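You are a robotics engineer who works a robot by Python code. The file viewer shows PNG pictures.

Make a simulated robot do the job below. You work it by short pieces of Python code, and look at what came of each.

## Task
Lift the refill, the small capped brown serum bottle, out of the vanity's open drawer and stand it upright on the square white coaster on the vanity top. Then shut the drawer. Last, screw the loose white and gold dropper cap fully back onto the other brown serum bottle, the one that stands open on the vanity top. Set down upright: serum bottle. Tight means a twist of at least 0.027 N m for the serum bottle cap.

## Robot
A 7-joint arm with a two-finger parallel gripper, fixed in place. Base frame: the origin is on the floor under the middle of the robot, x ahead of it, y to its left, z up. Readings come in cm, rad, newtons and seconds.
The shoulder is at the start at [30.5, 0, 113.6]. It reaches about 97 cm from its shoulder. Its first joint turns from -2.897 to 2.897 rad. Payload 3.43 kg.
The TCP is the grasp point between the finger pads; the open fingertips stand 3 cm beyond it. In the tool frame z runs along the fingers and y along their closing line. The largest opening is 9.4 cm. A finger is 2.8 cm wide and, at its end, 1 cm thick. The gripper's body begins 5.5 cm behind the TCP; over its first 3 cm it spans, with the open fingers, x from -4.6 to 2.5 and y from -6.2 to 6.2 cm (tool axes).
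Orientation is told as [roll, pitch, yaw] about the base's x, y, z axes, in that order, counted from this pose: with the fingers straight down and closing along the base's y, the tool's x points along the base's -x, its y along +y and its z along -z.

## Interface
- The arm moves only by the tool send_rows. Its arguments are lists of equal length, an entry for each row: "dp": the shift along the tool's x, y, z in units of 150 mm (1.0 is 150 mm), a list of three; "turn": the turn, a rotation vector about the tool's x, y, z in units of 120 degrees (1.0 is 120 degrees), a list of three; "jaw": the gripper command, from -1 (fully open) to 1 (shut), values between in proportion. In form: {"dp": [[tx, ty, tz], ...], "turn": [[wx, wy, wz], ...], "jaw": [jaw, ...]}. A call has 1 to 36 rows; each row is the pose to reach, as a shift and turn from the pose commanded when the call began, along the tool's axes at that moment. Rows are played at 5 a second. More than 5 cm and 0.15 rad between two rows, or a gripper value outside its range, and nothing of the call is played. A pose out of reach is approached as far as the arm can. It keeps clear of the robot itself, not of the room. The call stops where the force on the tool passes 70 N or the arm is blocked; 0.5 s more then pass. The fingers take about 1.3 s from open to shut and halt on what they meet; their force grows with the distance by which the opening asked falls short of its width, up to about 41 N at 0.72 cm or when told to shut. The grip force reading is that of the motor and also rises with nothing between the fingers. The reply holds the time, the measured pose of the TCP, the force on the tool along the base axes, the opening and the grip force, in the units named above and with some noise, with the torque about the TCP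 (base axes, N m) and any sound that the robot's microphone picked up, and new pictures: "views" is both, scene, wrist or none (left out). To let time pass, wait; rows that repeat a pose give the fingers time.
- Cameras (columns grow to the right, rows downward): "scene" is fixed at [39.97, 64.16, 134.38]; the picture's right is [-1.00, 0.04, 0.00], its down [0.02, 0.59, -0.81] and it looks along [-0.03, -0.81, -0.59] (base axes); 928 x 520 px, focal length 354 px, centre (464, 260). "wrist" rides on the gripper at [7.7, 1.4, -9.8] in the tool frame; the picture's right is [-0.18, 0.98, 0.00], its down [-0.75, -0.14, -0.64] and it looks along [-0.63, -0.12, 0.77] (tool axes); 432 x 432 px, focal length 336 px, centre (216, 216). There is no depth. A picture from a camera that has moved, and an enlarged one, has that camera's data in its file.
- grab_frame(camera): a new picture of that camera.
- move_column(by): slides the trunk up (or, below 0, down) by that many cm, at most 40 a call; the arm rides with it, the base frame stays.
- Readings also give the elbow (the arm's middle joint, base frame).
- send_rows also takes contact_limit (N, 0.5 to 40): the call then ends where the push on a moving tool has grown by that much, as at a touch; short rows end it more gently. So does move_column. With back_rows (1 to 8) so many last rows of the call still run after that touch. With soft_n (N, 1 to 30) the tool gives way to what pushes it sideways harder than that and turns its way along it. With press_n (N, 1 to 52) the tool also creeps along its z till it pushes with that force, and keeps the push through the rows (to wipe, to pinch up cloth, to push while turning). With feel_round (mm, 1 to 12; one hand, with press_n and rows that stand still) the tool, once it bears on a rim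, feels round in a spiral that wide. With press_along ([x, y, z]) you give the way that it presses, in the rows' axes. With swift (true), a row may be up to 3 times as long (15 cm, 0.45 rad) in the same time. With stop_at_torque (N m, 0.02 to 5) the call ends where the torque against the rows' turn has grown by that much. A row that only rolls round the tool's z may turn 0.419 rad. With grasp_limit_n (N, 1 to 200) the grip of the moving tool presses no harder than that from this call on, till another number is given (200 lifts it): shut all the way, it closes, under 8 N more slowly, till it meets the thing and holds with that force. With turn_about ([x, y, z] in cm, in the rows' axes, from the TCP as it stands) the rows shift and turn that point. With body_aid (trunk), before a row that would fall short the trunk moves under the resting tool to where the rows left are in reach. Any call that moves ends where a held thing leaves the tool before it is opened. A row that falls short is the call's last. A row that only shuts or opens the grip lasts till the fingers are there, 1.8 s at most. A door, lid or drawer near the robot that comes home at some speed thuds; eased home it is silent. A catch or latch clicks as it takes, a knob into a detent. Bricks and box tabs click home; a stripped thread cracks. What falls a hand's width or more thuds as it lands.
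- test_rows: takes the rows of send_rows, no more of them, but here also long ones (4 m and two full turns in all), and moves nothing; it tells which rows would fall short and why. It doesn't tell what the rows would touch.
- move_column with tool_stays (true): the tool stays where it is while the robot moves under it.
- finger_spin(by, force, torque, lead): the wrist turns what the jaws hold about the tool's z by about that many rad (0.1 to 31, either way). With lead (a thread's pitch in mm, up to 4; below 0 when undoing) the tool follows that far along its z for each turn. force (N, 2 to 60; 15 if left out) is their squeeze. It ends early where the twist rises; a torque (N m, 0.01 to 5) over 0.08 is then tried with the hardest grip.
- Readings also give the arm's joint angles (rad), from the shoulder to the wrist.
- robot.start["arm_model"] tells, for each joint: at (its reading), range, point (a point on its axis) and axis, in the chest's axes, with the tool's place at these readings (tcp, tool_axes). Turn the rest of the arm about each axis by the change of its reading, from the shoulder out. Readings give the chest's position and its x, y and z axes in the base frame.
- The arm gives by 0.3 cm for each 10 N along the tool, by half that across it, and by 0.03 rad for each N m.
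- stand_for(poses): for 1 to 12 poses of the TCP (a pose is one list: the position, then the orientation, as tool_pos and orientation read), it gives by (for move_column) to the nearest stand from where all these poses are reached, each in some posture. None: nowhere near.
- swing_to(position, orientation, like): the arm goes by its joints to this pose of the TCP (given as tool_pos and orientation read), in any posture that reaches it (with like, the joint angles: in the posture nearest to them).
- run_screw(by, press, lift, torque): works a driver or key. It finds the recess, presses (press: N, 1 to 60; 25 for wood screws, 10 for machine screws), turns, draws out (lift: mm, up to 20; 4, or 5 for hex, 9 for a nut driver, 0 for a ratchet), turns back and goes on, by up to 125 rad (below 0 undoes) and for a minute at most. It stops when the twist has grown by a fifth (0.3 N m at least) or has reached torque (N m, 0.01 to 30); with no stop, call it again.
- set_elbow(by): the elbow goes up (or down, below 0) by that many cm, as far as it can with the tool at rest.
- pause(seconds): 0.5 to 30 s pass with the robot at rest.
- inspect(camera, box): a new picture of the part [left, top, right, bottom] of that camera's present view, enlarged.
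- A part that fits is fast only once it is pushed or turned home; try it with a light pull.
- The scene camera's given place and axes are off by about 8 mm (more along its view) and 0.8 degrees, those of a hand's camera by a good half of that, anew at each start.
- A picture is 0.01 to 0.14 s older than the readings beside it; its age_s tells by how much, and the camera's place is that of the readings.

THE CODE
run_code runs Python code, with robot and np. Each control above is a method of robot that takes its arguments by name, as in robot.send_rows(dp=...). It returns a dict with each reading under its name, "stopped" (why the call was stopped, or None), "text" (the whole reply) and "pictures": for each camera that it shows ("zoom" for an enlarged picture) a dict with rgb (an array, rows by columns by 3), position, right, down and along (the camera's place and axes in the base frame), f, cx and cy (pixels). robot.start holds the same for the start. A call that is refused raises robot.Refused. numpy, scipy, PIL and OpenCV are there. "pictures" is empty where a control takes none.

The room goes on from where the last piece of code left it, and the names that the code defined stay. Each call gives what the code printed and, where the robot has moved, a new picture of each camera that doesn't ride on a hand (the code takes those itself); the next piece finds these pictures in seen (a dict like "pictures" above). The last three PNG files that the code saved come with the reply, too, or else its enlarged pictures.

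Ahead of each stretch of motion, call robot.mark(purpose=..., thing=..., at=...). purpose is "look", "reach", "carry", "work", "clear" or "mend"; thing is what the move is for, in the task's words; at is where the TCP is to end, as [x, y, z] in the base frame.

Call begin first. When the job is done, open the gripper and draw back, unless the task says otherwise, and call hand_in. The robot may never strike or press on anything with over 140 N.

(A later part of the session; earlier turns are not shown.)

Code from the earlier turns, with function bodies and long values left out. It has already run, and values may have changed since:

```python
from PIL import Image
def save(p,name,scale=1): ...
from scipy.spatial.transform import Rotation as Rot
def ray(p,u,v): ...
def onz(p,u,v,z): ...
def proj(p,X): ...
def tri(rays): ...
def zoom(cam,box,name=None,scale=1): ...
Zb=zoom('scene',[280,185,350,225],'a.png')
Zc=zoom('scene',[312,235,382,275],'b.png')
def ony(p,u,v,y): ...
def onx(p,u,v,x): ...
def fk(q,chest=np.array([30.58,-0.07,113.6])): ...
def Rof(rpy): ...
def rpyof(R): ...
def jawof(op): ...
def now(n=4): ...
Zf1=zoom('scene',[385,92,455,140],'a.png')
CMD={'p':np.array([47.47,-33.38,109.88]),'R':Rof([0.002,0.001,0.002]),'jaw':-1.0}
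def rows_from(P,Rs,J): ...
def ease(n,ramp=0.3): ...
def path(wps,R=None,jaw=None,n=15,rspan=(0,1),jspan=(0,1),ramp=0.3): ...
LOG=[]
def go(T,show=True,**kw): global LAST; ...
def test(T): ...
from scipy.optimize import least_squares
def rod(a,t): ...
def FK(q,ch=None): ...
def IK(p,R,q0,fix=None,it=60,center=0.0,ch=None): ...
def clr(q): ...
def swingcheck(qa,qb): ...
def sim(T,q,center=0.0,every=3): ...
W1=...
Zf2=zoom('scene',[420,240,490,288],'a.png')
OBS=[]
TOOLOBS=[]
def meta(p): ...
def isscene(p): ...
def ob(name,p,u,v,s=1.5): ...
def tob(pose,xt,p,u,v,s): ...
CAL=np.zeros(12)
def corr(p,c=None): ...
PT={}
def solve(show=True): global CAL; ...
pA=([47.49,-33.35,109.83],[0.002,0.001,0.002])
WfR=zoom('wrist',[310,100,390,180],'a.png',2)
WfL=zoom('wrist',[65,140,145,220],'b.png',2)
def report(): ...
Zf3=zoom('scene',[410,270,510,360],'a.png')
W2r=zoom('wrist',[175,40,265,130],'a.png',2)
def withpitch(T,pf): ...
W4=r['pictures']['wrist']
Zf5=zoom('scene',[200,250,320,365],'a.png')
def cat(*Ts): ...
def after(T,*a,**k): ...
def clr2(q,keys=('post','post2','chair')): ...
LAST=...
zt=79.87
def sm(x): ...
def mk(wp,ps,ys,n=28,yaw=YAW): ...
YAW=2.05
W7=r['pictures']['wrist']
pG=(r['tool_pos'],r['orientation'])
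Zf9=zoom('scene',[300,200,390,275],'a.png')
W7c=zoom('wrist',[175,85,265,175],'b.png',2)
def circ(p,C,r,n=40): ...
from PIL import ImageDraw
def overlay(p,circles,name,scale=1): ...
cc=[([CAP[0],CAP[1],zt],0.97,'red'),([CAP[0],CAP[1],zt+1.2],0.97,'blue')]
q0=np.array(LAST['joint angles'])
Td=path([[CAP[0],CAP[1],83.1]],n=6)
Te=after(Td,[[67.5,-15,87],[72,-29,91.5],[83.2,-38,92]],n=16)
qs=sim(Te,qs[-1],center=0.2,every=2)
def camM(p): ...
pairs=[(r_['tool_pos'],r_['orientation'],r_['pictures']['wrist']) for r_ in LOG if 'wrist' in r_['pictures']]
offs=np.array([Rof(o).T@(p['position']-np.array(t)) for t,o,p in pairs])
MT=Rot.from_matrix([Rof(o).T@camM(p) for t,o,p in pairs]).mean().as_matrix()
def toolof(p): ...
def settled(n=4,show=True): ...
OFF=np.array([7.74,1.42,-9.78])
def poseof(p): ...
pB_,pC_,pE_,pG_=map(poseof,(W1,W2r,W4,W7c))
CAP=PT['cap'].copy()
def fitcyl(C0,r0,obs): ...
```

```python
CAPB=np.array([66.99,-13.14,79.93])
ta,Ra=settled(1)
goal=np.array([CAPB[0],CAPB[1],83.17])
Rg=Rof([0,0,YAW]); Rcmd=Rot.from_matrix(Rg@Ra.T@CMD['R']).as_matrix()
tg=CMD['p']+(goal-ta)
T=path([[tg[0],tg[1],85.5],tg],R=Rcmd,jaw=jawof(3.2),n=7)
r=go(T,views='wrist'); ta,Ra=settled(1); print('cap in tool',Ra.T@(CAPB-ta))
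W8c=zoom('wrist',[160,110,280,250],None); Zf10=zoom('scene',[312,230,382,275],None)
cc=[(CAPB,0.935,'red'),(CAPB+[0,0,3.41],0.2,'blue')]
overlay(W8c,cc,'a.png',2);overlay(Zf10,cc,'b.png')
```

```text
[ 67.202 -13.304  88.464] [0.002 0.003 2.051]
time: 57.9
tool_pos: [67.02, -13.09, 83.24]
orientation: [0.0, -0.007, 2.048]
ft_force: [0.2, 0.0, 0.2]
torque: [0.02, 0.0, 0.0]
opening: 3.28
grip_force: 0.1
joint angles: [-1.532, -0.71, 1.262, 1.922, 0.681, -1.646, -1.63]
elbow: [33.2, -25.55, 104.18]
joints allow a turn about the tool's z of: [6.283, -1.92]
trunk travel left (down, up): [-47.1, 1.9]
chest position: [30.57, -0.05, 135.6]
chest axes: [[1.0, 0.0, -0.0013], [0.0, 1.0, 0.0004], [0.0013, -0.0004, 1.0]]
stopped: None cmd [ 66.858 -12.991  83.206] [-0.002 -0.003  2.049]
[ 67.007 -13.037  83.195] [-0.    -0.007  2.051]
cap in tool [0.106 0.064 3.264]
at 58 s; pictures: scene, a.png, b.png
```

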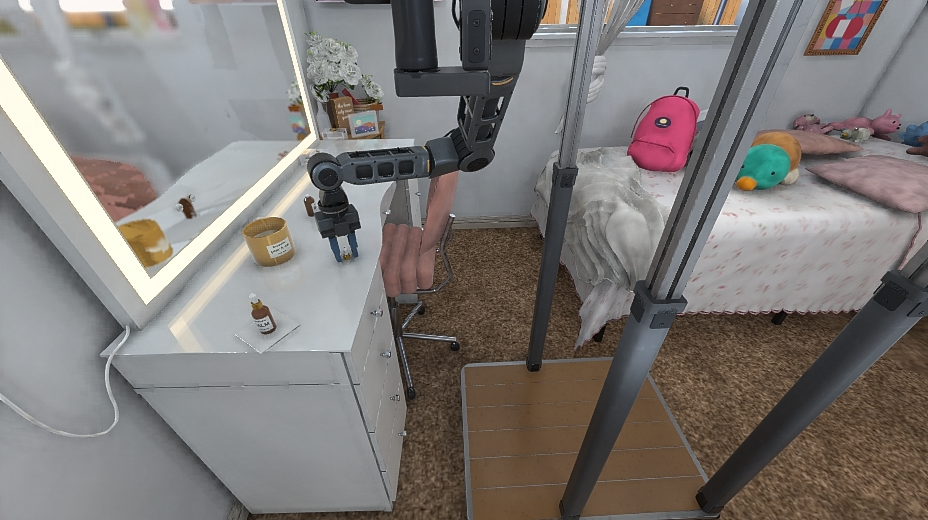

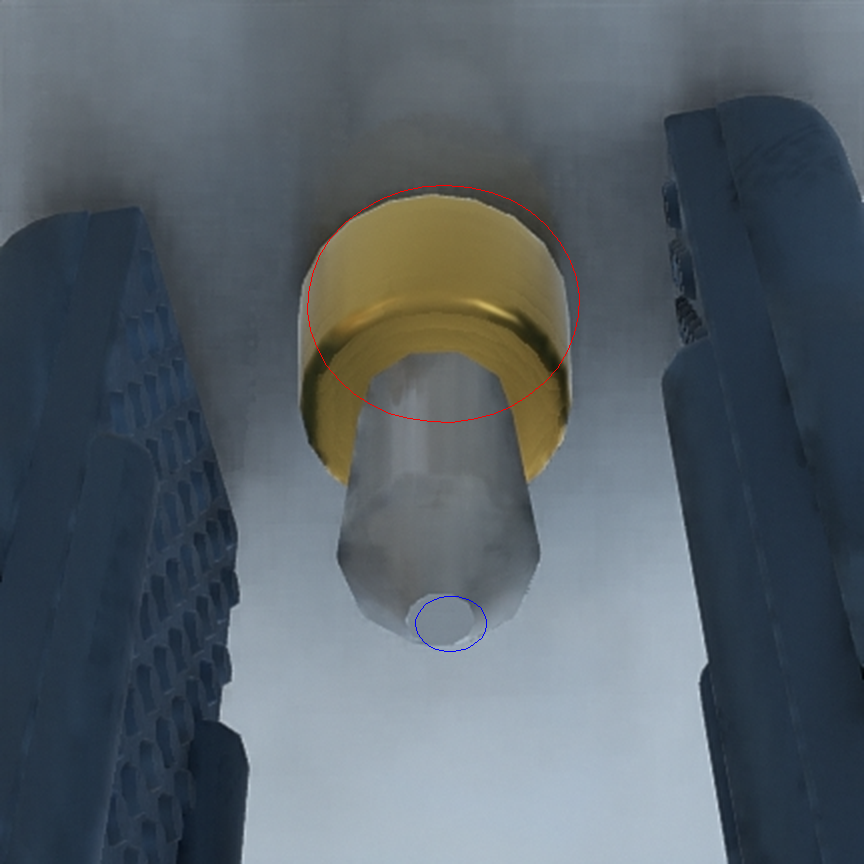

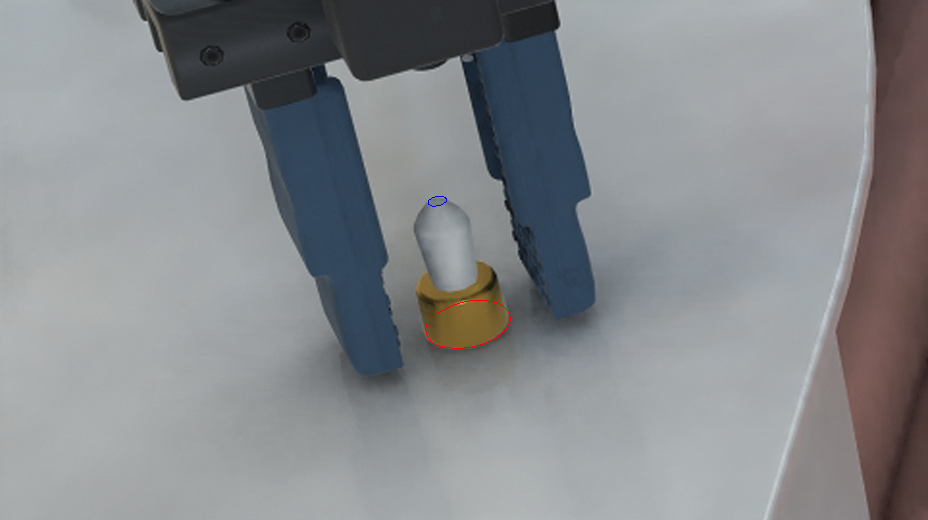

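```python
p=CMD['p']+CMD['R']@[0.04,0,0]
r=go(([p],[Rof([-0.001,0,YAW])],[1.0]),grasp_limit_n=28)
ta,Ra=settled(1); print('cap in tool',Ra.T@(CAPB-ta)); GR=(ta,Ra)
W9c=zoom('wrist',[160,110,280,250],'a.png',2)
NK=PT['neckbase'].copy()
robot.mark(purpose='carry',thing='dropper cap',at=[float(NK[0]),float(NK[1]),89.6])
T=path([[67.2,-14.3,87],[72.5,-28.5,92.8],[NK[0]-0.1,NK[1]+0.1,93.2]],n=15); test(T)
if 1.5<r['opening']<2.1:
    r=go(T,views='wrist'); W10=r['pictures']['wrist']; ta,Ra=settled(1)
    W10c=zoom('wrist',[145,70,295,220],'b.png',2); Zf11=zoom('scene',[275,175,345,222],'c.png')
```

```text
time: 58.9
tool_pos: [67.06, -13.13, 83.24]
orientation: [-0.002, 0.003, 2.048]
ft_force: [-0.5, -0.7, 0.0]
torque: [0.0, -0.02, 0.0]
opening: 1.75
grip_force: 16.5
joint angles: [-1.531, -0.712, 1.257, 1.925, 0.67, -1.642, -1.627]
elbow: [33.2, -25.55, 104.18]
joints allow a turn about the tool's z of: [6.283, -1.92]
trunk travel left (down, up): [-47.1, 1.9]
chest position: [30.56, -0.05, 135.61]
chest axes: [[1.0, 0.0, -0.0013], [0.0, 1.0, 0.0003], [0.0013, -0.0003, 1.0]]
stopped: None cmd [ 66.877 -13.027  83.206] [-0.001  0.     2.05 ]
[ 66.904 -13.13   83.415] [-0.002  0.001  2.051]
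cap in tool [ 0.045 -0.065  3.485]
every row is in reach
time: 62.4
tool_pos: [83.06, -38.05, 93.25]
orientation: [0.0, 0.003, 2.048]
ft_force: [-0.3, -1.6, 0.6]
torque: [0.01, -0.02, 0.0]
opening: 1.72
grip_force: 27.3
joint angles: [-1.962, -1.087, 1.758, 1.138, 1.056, -1.522, -2.126]
elbow: [47.75, -31.96, 117.6]
joints allow a turn about the tool's z of: [5.411, -0.873]
trunk travel left (down, up): [-47.1, 1.9]
chest position: [30.59, -0.1, 135.57]
chest axes: [[1.0, 0.0, -0.0015], [0.0, 1.0, 0.0007], [0.0015, -0.0007, 1.0]]
stopped: None cmd [ 83.118 -38.049  93.2  ] [-0.001  0.     2.05 ]
[ 83.093 -37.99   93.127] [-0.     0.002  2.05 ]
at 62 s; pictures: scene, a.png, b.png, c.png
```

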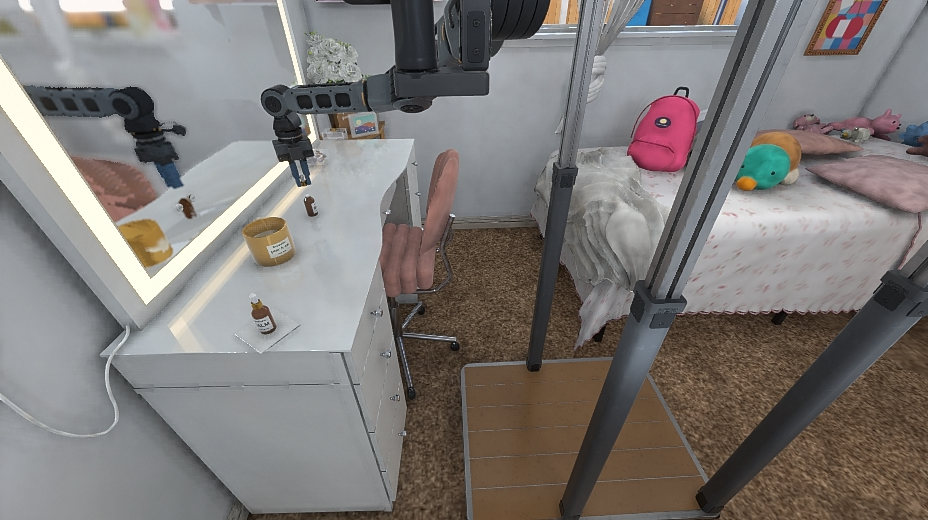

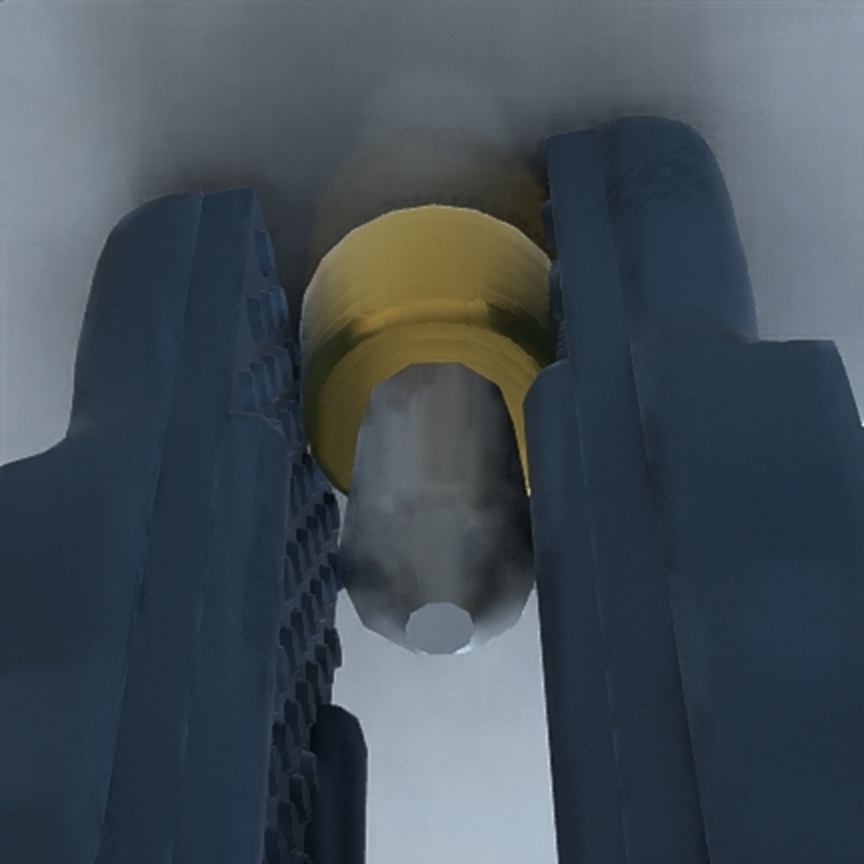

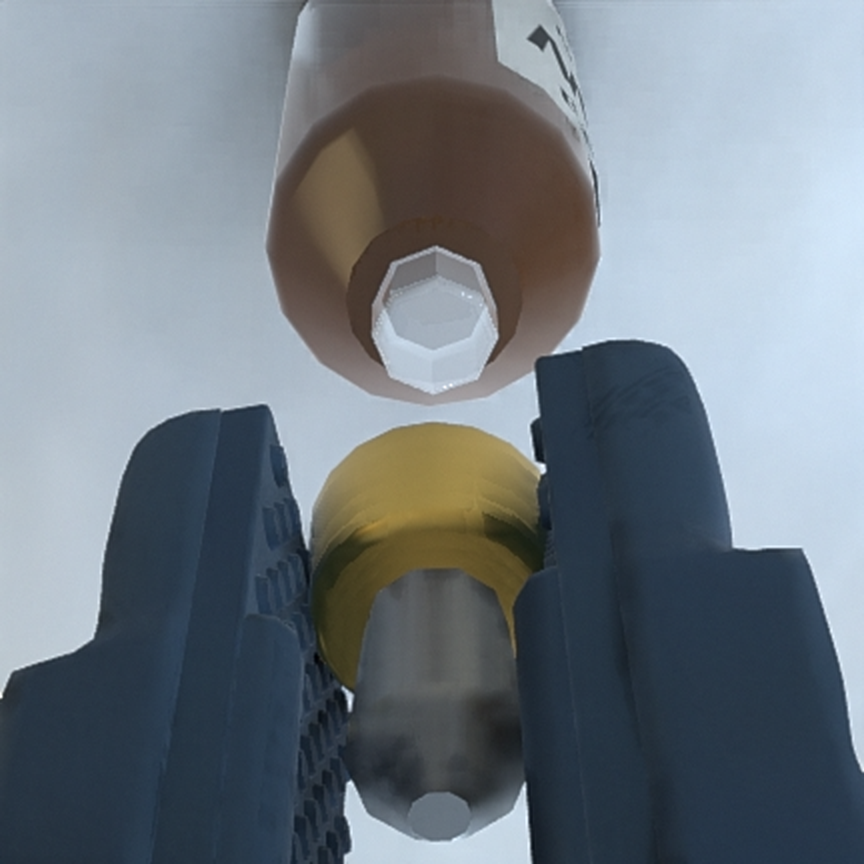

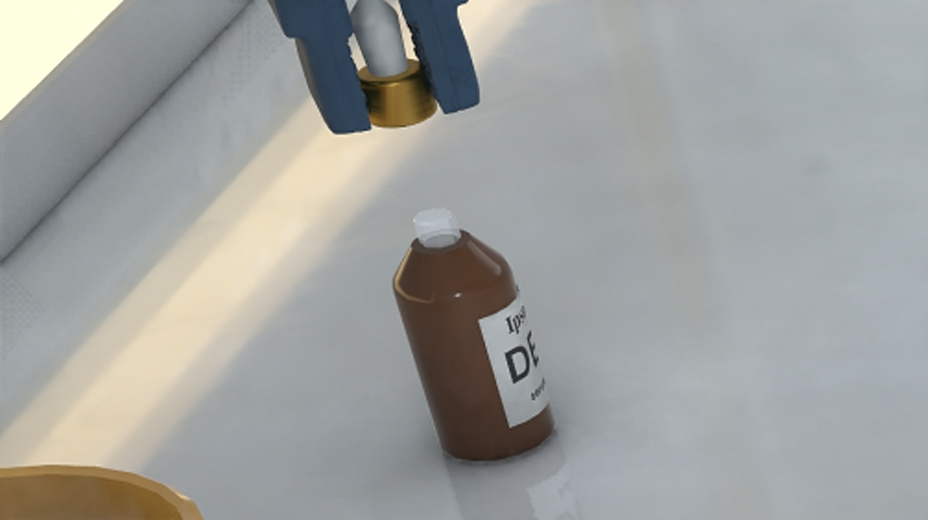

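```python
Zf12=zoom('scene',[272,164,342,204],None)
nb=tri([ray(corr(Zb),371,151),ray(corr(W10c),435/2,303/2)]); nt=tri([ray(corr(Zb),365,127),ray(corr(W10c),435/2,336/2)]); print('neck base',nb,'top',nt)
cb=fitcyl(ta+Ra@[0,0,3.27],0.93,[(W10c,u/2,v/2) for u,v in((434,421),(470,425),(503,440),(528,462),(400,426),(366,441),(338,466),(319,495))]+[(Zf11,u,v) for u,v in((373,123),(388,127),(405,127),(422,122),(434,113))])
print('cap bottom',cb,'in tool',Ra.T@(cb[:3]-ta))
X=ta+Ra@[0,0,3.27]
cc=[(X,0.935,'red'),(ta+Ra@[0,0,3.27-3.41],0.2,'red'),(nb[0],0.58,'blue'),(nt[0],0.58,'green'),(nb[0],0.83,'blue')]
overlay(W10c,cc,'a.png',2);overlay(Zf12,cc,'b.png',2); save(Zf12,'c.png',2)
print('neck in tool',Ra.T@(nt[0]-ta),Ra.T@(nb[0]-ta))
```

```text
neck base (array([ 83.134, -38.045,  86.024]), [0.04, 0.04]) top (array([ 83.12 , -38.031,  86.651]), [0.02, 0.02])
cap bottom [ 83.118 -37.988  89.813   0.88 ] in tool [ 0.004 -0.022  3.314]
neck in tool [ 0.037 -0.003  6.476] [ 0.055 -0.009  7.103]
at 62 s; pictures: a.png, b.png, c.png
```

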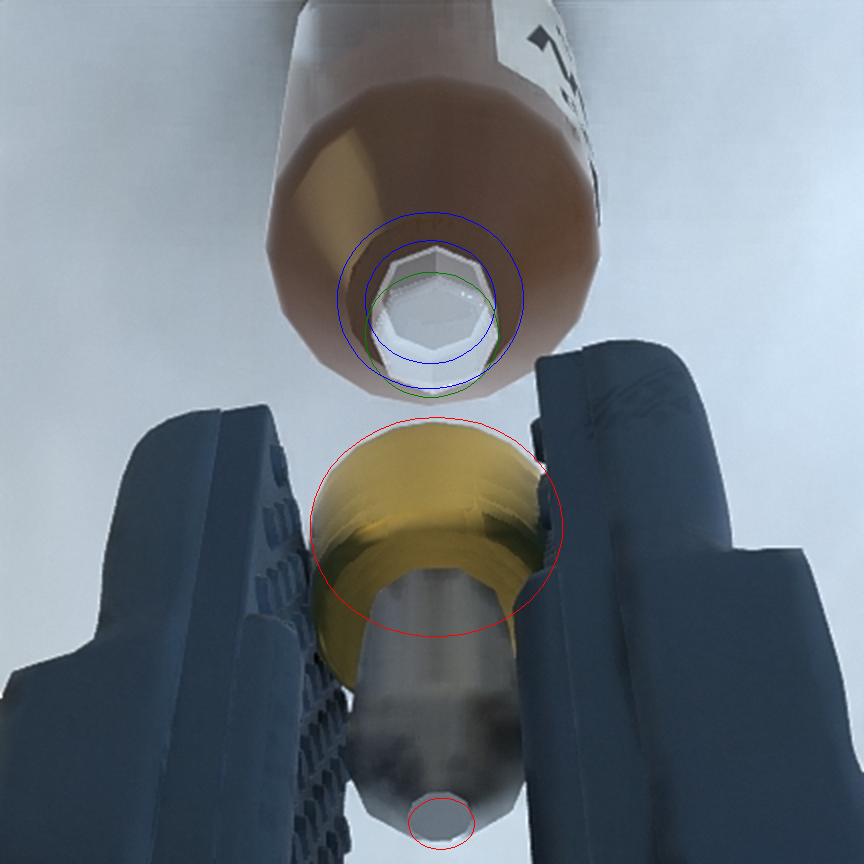

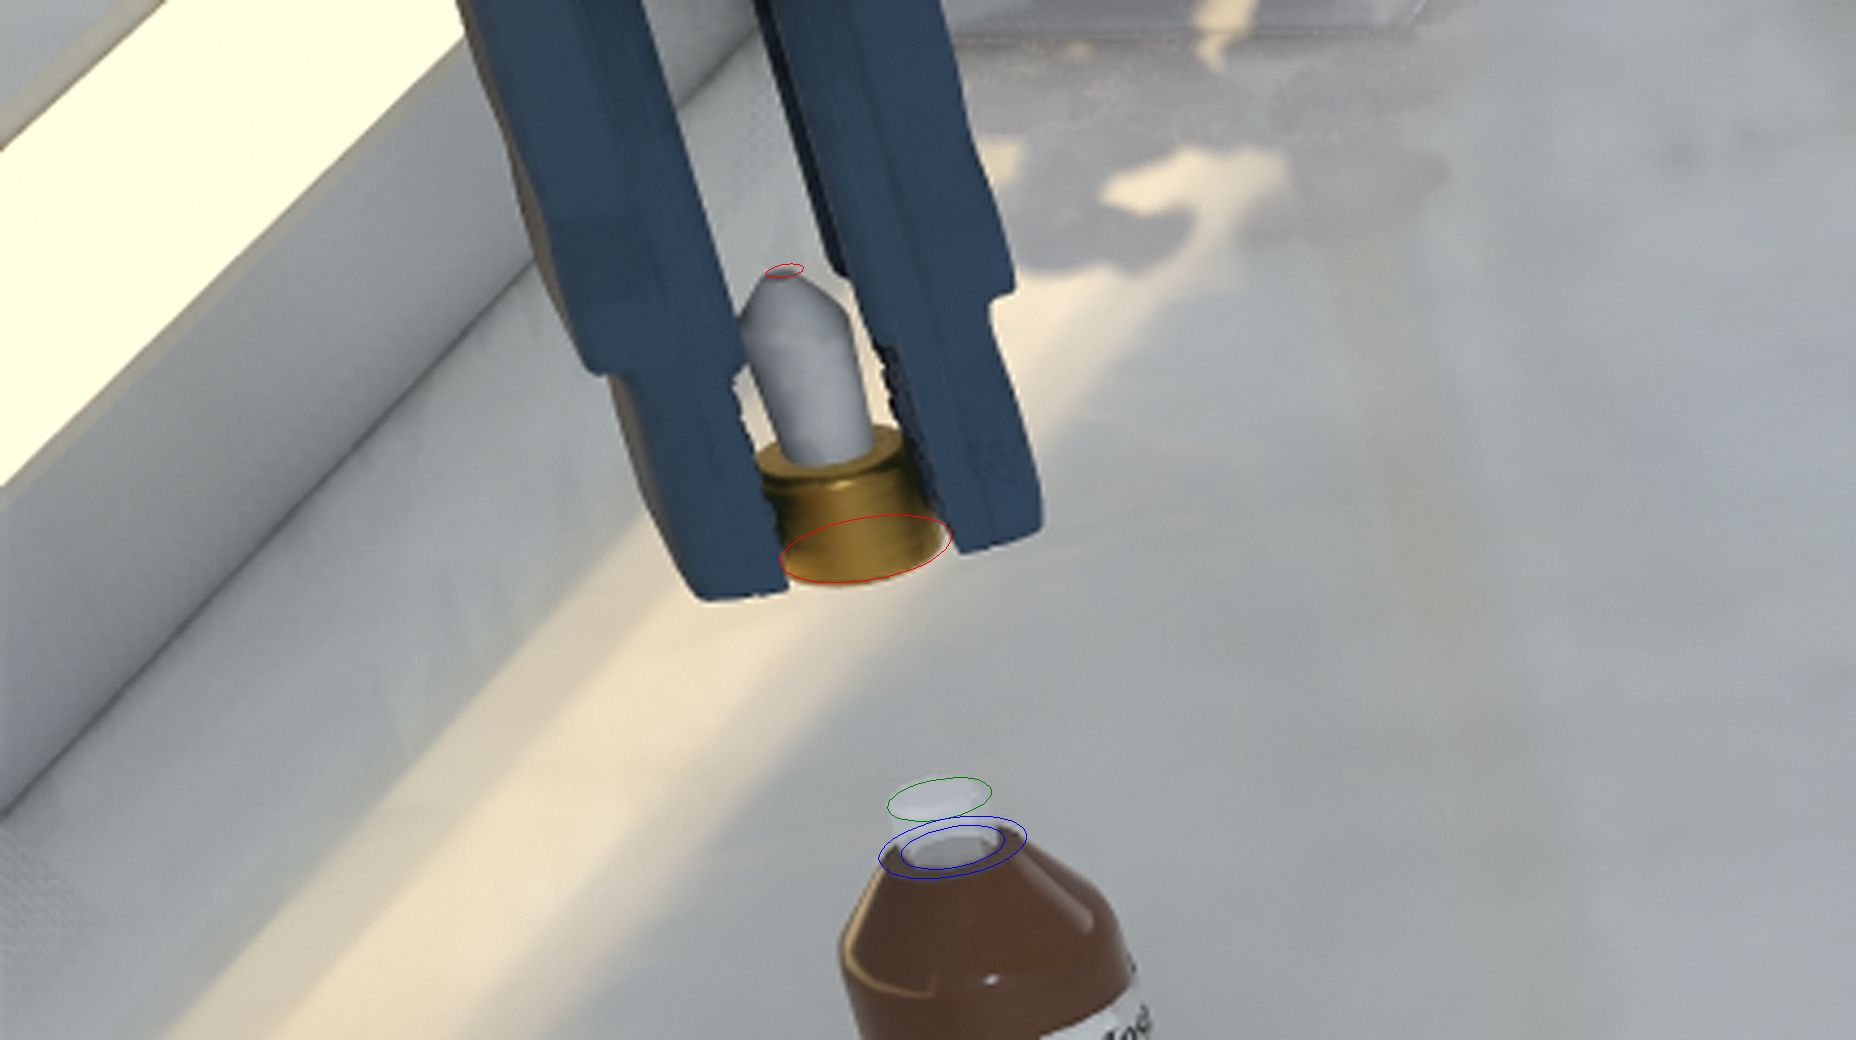

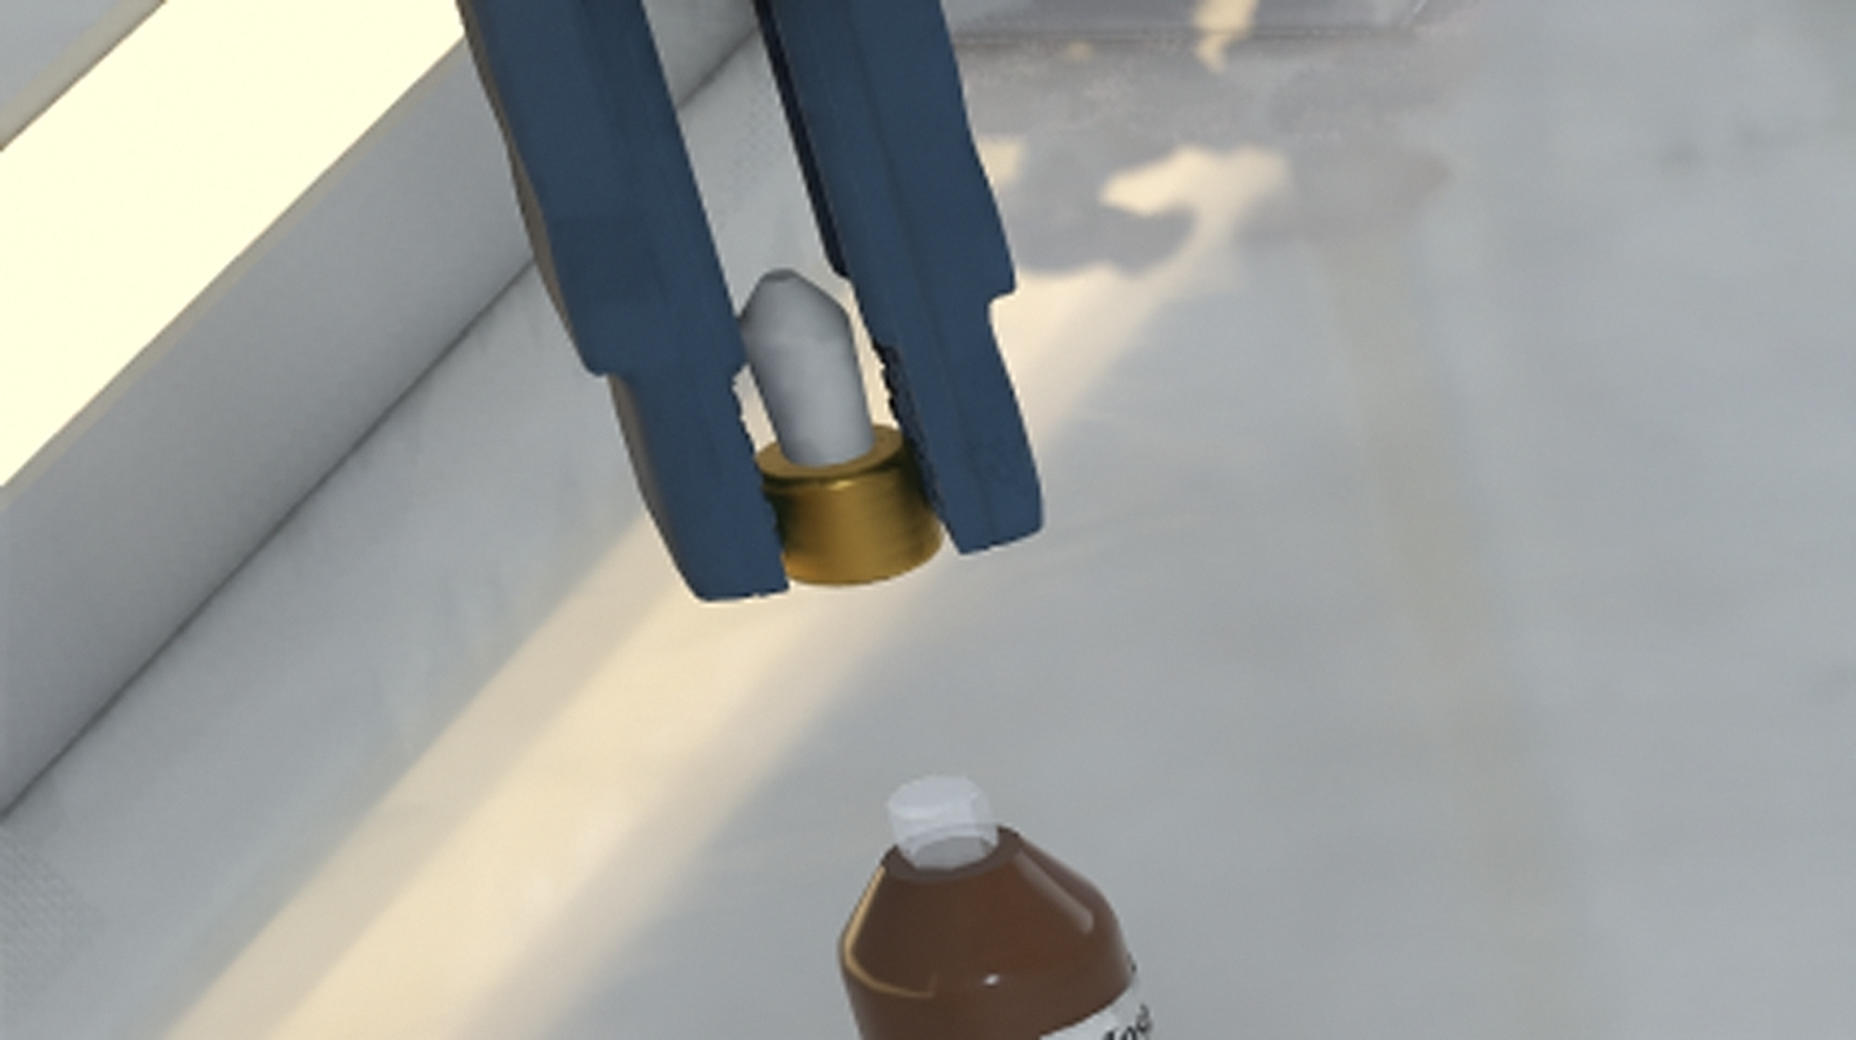

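```python
p0=CMD['p']+CMD['R']@[0.03,0.01,0]; HOV=p0.copy(); Rg=Rof([-0.001,-0.001,YAW])
ds=[0.45,0.95,1.45,1.95,2.35,2.7,2.95,3.1,3.25,3.4,3.55,3.7,3.85,4.0,4.15]
T=([p0-[0,0,d] for d in ds],[Rg]*len(ds),[1.0]*len(ds))
r=go(T,contact_limit=3)
def look():
    a=zoom('wrist',[135,70,305,240],'a.png',2); b=zoom('scene',[275,180,345,220],'b.png'); return a,b
W11c,Zf13=look()
```

```text
time: 65.2
tool_pos: [83.19, -38.06, 89.82]
orientation: [-0.002, 0.003, 2.048]
ft_force: [0.2, -0.4, -0.4]
torque: [-0.01, -0.01, 0.03]
opening: 1.72
grip_force: 26.9
joint angles: [-1.99, -1.047, 1.763, 1.063, 1.023, -1.47, -2.164]
elbow: [48.18, -30.77, 116.08]
joints allow a turn about the tool's z of: [5.411, -0.873]
trunk travel left (down, up): [-47.1, 1.9]
chest position: [30.59, -0.1, 135.56]
chest axes: [[1.0, 0.0, -0.0015], [0.0, 1.0, 0.0007], [0.0015, -0.0007, 1.0]]
stopped in row 12: the force on the tool changed by as much as was asked; the commanded pose now lies on the row's line, as far along as the tool got
stopped: stopped in row 12: the force on the tool changed by as much as was asked; the commanded pose now lies on the row's line, as far along as the tool got cmd [ 83.19 -38.06  89.82] [-0.002  0.003  2.048]
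at 65 s; pictures: scene, a.png, b.png
```

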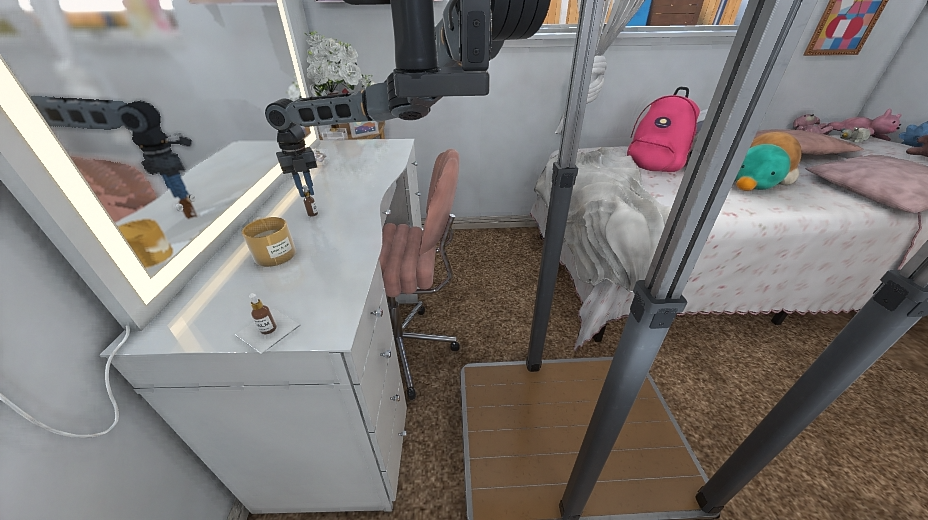

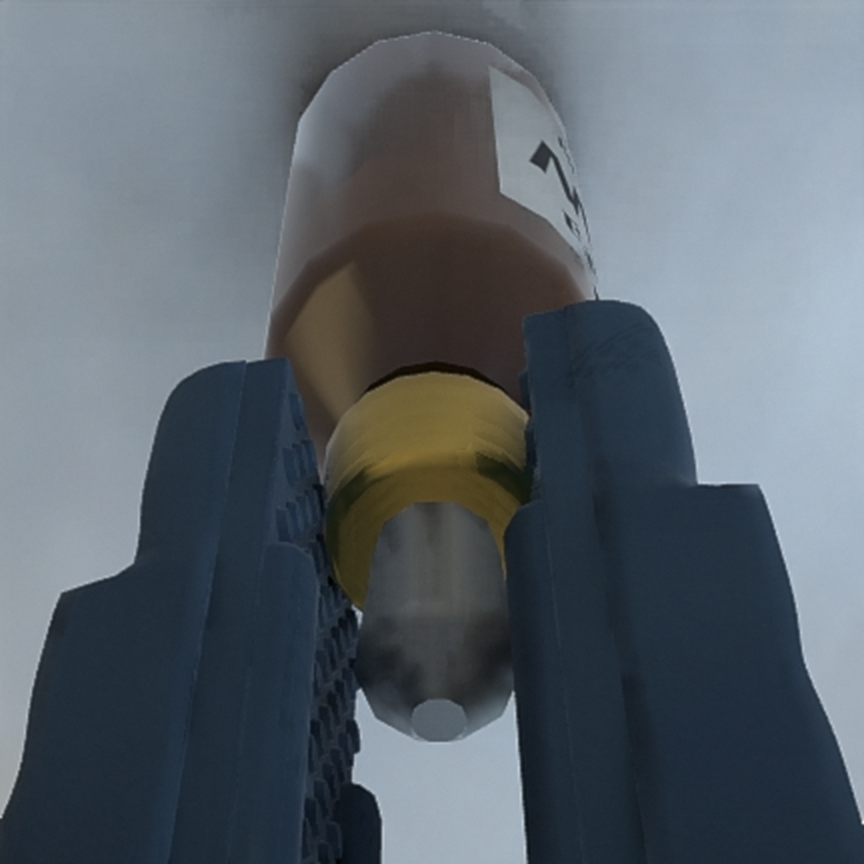

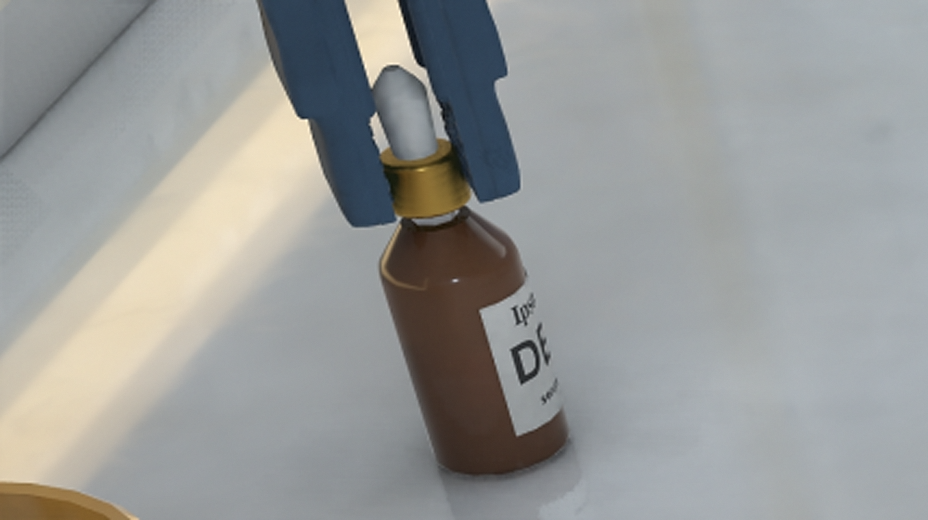

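```python
robot.mark(purpose='work',thing='dropper cap',at=[83.15,-38.05,89.4])
def twist(angs,jaw=1.0,**kw):
    global LAST
    n=len(angs); J=[jaw]*n if np.isscalar(jaw) else list(jaw)
    r=robot.send_rows(dp=[[0,0,0]]*n,turn=[[0,0,float(a/np.radians(120))] for a in angs],jaw=J,**kw); LAST=r; LOG.append(r)
    print(r['text']); CMD.update(p=np.array(r['tool_pos'],float),R=Rof(r['orientation']),jaw=J[-1]); return r
angs=np.r_[0,0,np.cumsum([0.06,0.12,0.18]+[0.22]*12+[0.14])]
print(angs[-1])
r=twist(angs,press_n=7,stop_at_torque=0.05)
W12c,Zf14=look()
```

```text
3.140000000000001
time: 69.3
tool_pos: [83.19, -38.16, 89.61]
orientation: [0.0, 0.001, -1.089]
ft_force: [-0.9, 0.9, 6.0]
torque: [0.16, 0.01, 0.02]
opening: 1.69
grip_force: 26.7
joint angles: [-2.07, -0.888, 2.128, 1.051, 0.721, -1.611, 0.845]
elbow: [49.11, -26.77, 111.92]
joints allow a turn about the tool's z of: [2.269, -4.014]
trunk travel left (down, up): [-47.1, 1.9]
chest position: [30.57, -0.06, 135.58]
chest axes: [[1.0, 0.0, -0.0013], [0.0, 1.0, 0.0004], [0.0013, -0.0004, 1.0]]
at 69 s; pictures: scene, a.png, b.png
```

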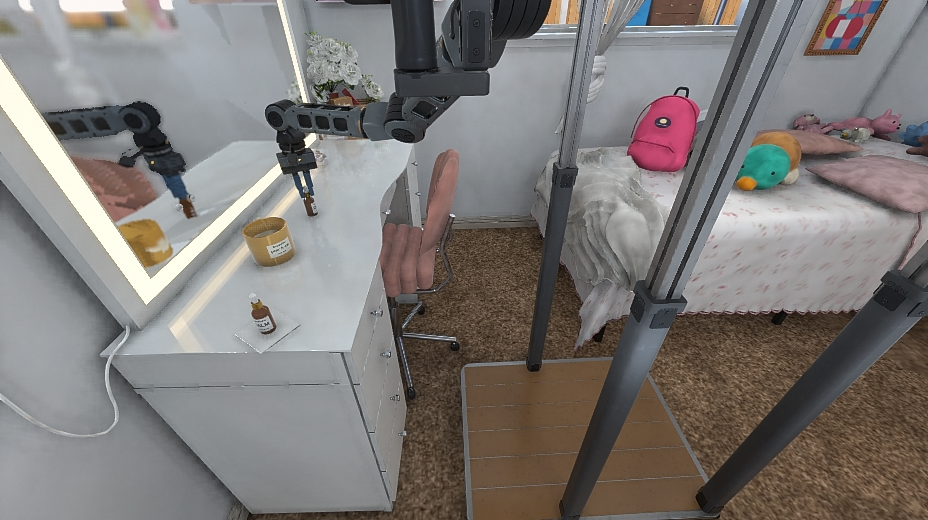

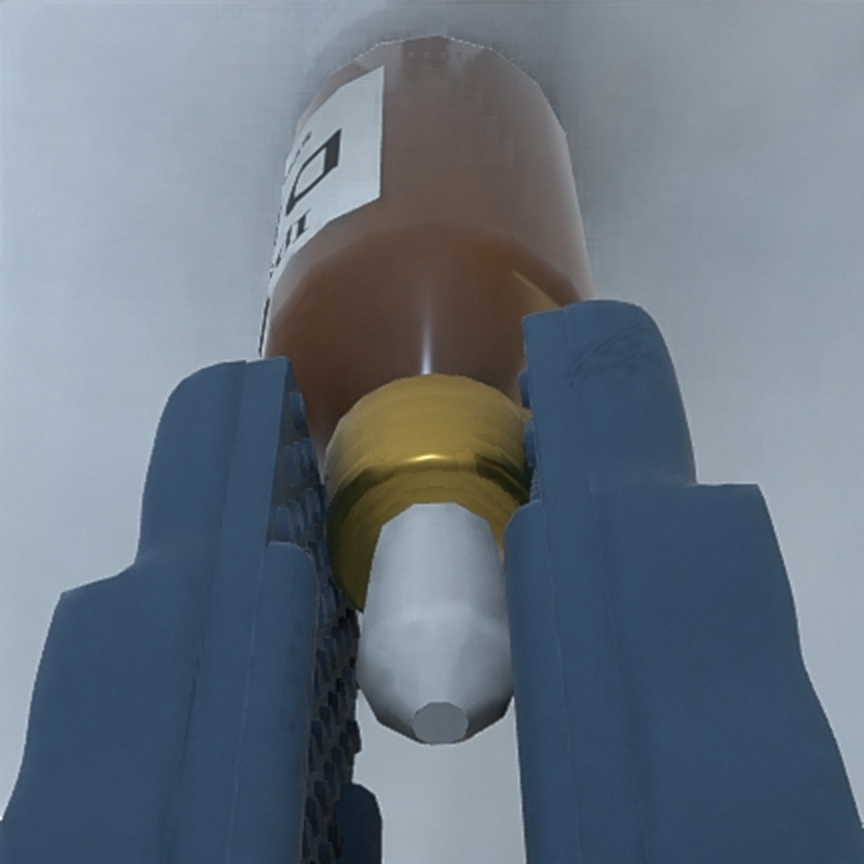

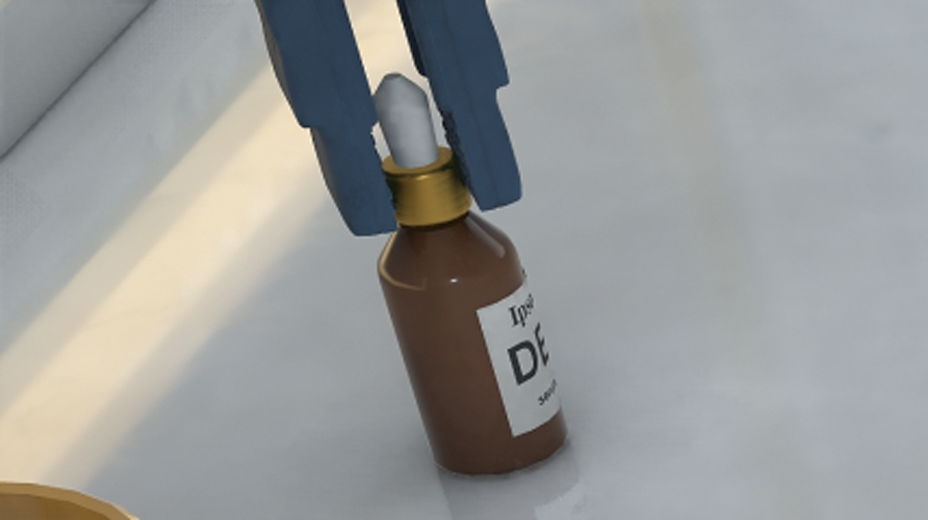

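```python
angs=np.cumsum([0.05]+[0.08]*25+[0.04]); print(angs[-1])
r=twist(angs,press_n=8,stop_at_torque=0.045)
W13c,Zf15=look()
```

```text
2.0900000000000007
time: 74.5
tool_pos: [83.33, -38.05, 89.6]
orientation: [0.001, 0.003, -2.598]
ft_force: [0.2, -0.4, 0.4]
torque: [0.05, -0.02, 0.02]
opening: 1.69
grip_force: 26.7
joint angles: [-2.142, -0.819, 2.339, 1.051, 0.557, -1.669, 2.274]
elbow: [49.77, -24.78, 109.94]
joints allow a turn about the tool's z of: [0.698, -5.585]
trunk travel left (down, up): [-47.1, 1.9]
chest position: [30.6, -0.08, 135.55]
chest axes: [[1.0, 0.0, -0.0015], [0.0, 1.0, 0.0006], [0.0015, -0.0006, 1.0]]
stopped in row 20: the torque grew by the amount asked; the commanded pose is now the measured one
at 74 s; pictures: scene, a.png, b.png
```

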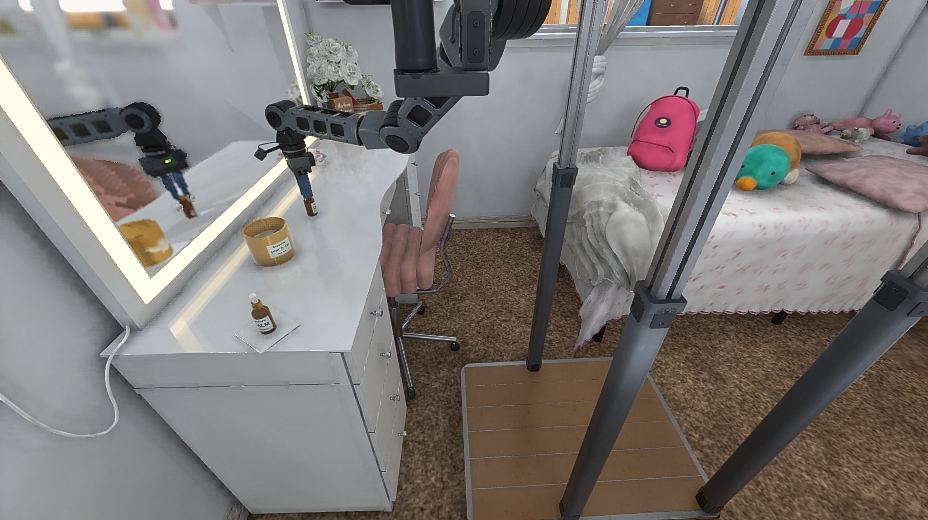

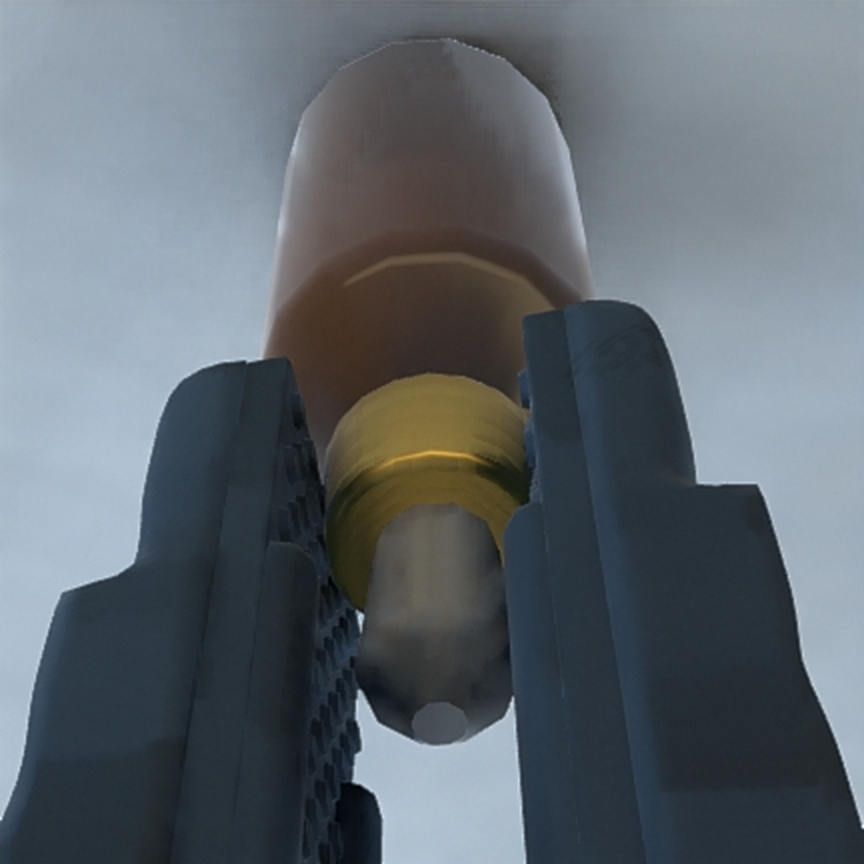

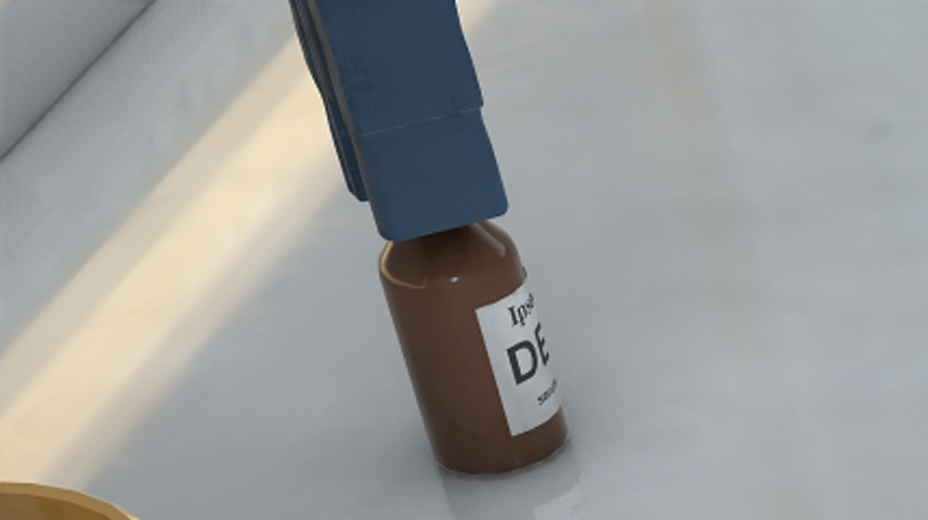

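```python
angs=np.r_[0,0,0,np.cumsum([0.025]*10)]
r=twist(angs,press_n=8,stop_at_torque=0.06)
W14c,Zf16=look()
```

```text
time: 78.6
tool_pos: [83.31, -38.23, 89.6]
orientation: [0.005, 0.005, -2.838]
ft_force: [-0.4, -0.4, 6.7]
torque: [0.0, 0.01, 0.07]
opening: 1.69
grip_force: 26.9
joint angles: [-2.154, -0.806, 2.372, 1.051, 0.529, -1.669, 2.503]
elbow: [49.91, -24.48, 109.5]
joints allow a turn about the tool's z of: [0.524, -5.76]
trunk travel left (down, up): [-47.1, 1.9]
chest position: [30.57, -0.06, 135.57]
chest axes: [[1.0, 0.0, -0.0013], [0.0, 1.0, 0.0005], [0.0013, -0.0005, 1.0]]
at 79 s; pictures: scene, a.png, b.png
```

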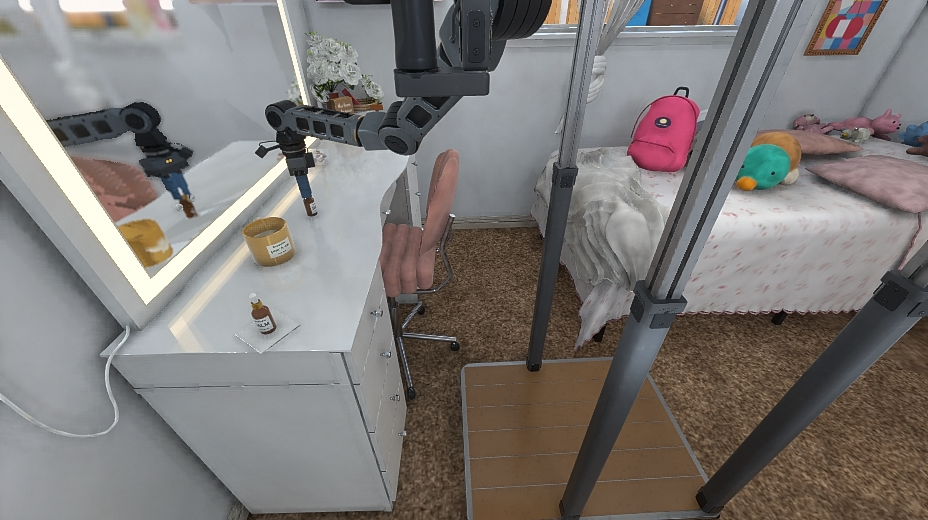

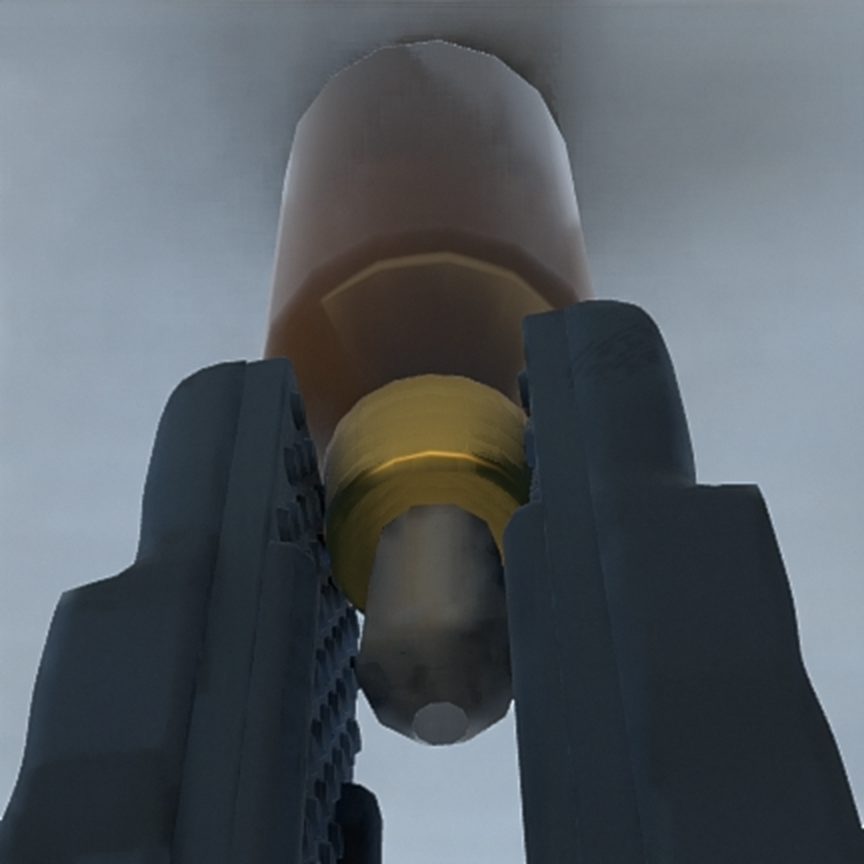

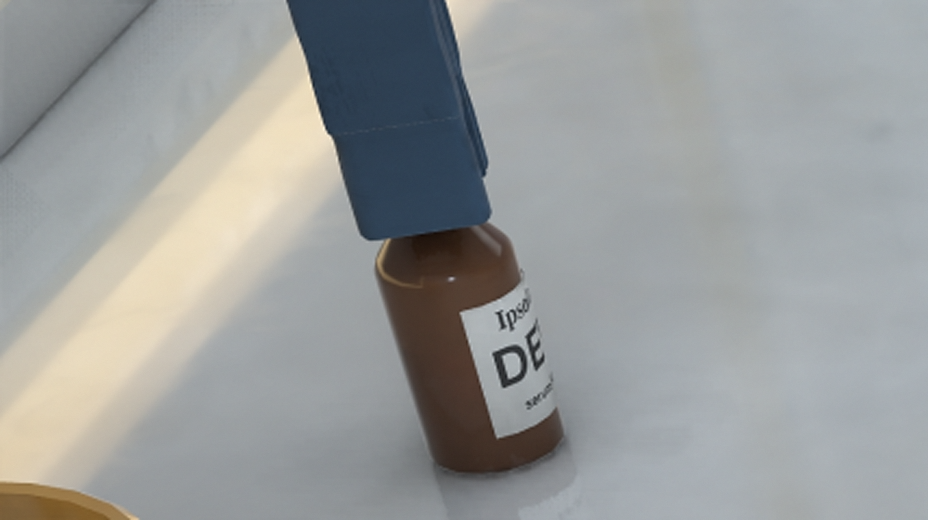

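```python
for i in range(3):
    r=robot.pause(seconds=0.5); print(r['torque'],r['ft_force'],r.get('mean force'),r['tool_pos'])
print('free-air Mz',[x['torque'][2] for x in LOG[:7]])
CMD.update(p=np.array(r['tool_pos'],float),R=Rof(r['orientation']))
To=([CMD['p']+[0,0,0.1],CMD['p']+[0,0,0.15],CMD['p']+[0,0,0.15],CMD['p']+[0,0,0.15]],[CMD['R']]*4,[jawof(5)]*4)
Tu=after(To,[CMD['p']+[0,0,5],CMD['p']+[-4,2,11],CMD['p']+[-11,5,14]],jaw=-1,n=10); test(cat(To,Tu))
qs=sim(Tu,np.array(r['joint angles']),center=0.1,every=3)
```

```text
[0.04, 0.04, -0.01] [0.8, 0.3, 7.6] [0.97, -0.03, 7.39] [83.31, -38.23, 89.6]
[0.03, 0.02, 0.0] [1.1, -1.0, 8.3] [0.72, 0.01, 7.65] [83.31, -38.23, 89.6]
[0.02, -0.01, 0.03] [0.9, -0.5, 7.7] [0.51, 0.2, 7.82] [83.31, -38.23, 89.6]
free-air Mz [0.0, -0.01, 0.02, 0.02, 0.01, 0.0, 0.02]
every row is in reach
1 [ 83. -38.  90.] [-2.14  -0.826  2.334  1.047  0.562 -1.667  2.518] 0.0 elb [ 50. -25. 110.] (7.4, 'vanity')
4 [ 82. -38.  97.] [-2.057 -0.882  2.25   1.224  0.665 -1.808  2.609] 0.0 elb [ 48. -27. 112.] (9.2, 'chair')
7 [ 76. -35. 102.] [-1.883 -0.838  2.165  1.579  0.744 -2.001  2.733] 0.0 elb [ 43. -29. 110.] (7.3, 'chair')
10 [ 72. -33. 104.] [-1.72  -0.875  1.99   1.757  0.883 -2.006  2.861] 0.0 elb [ 39. -31. 111.] (8.1, 'chair')
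at 80 s; pictures: scene
```

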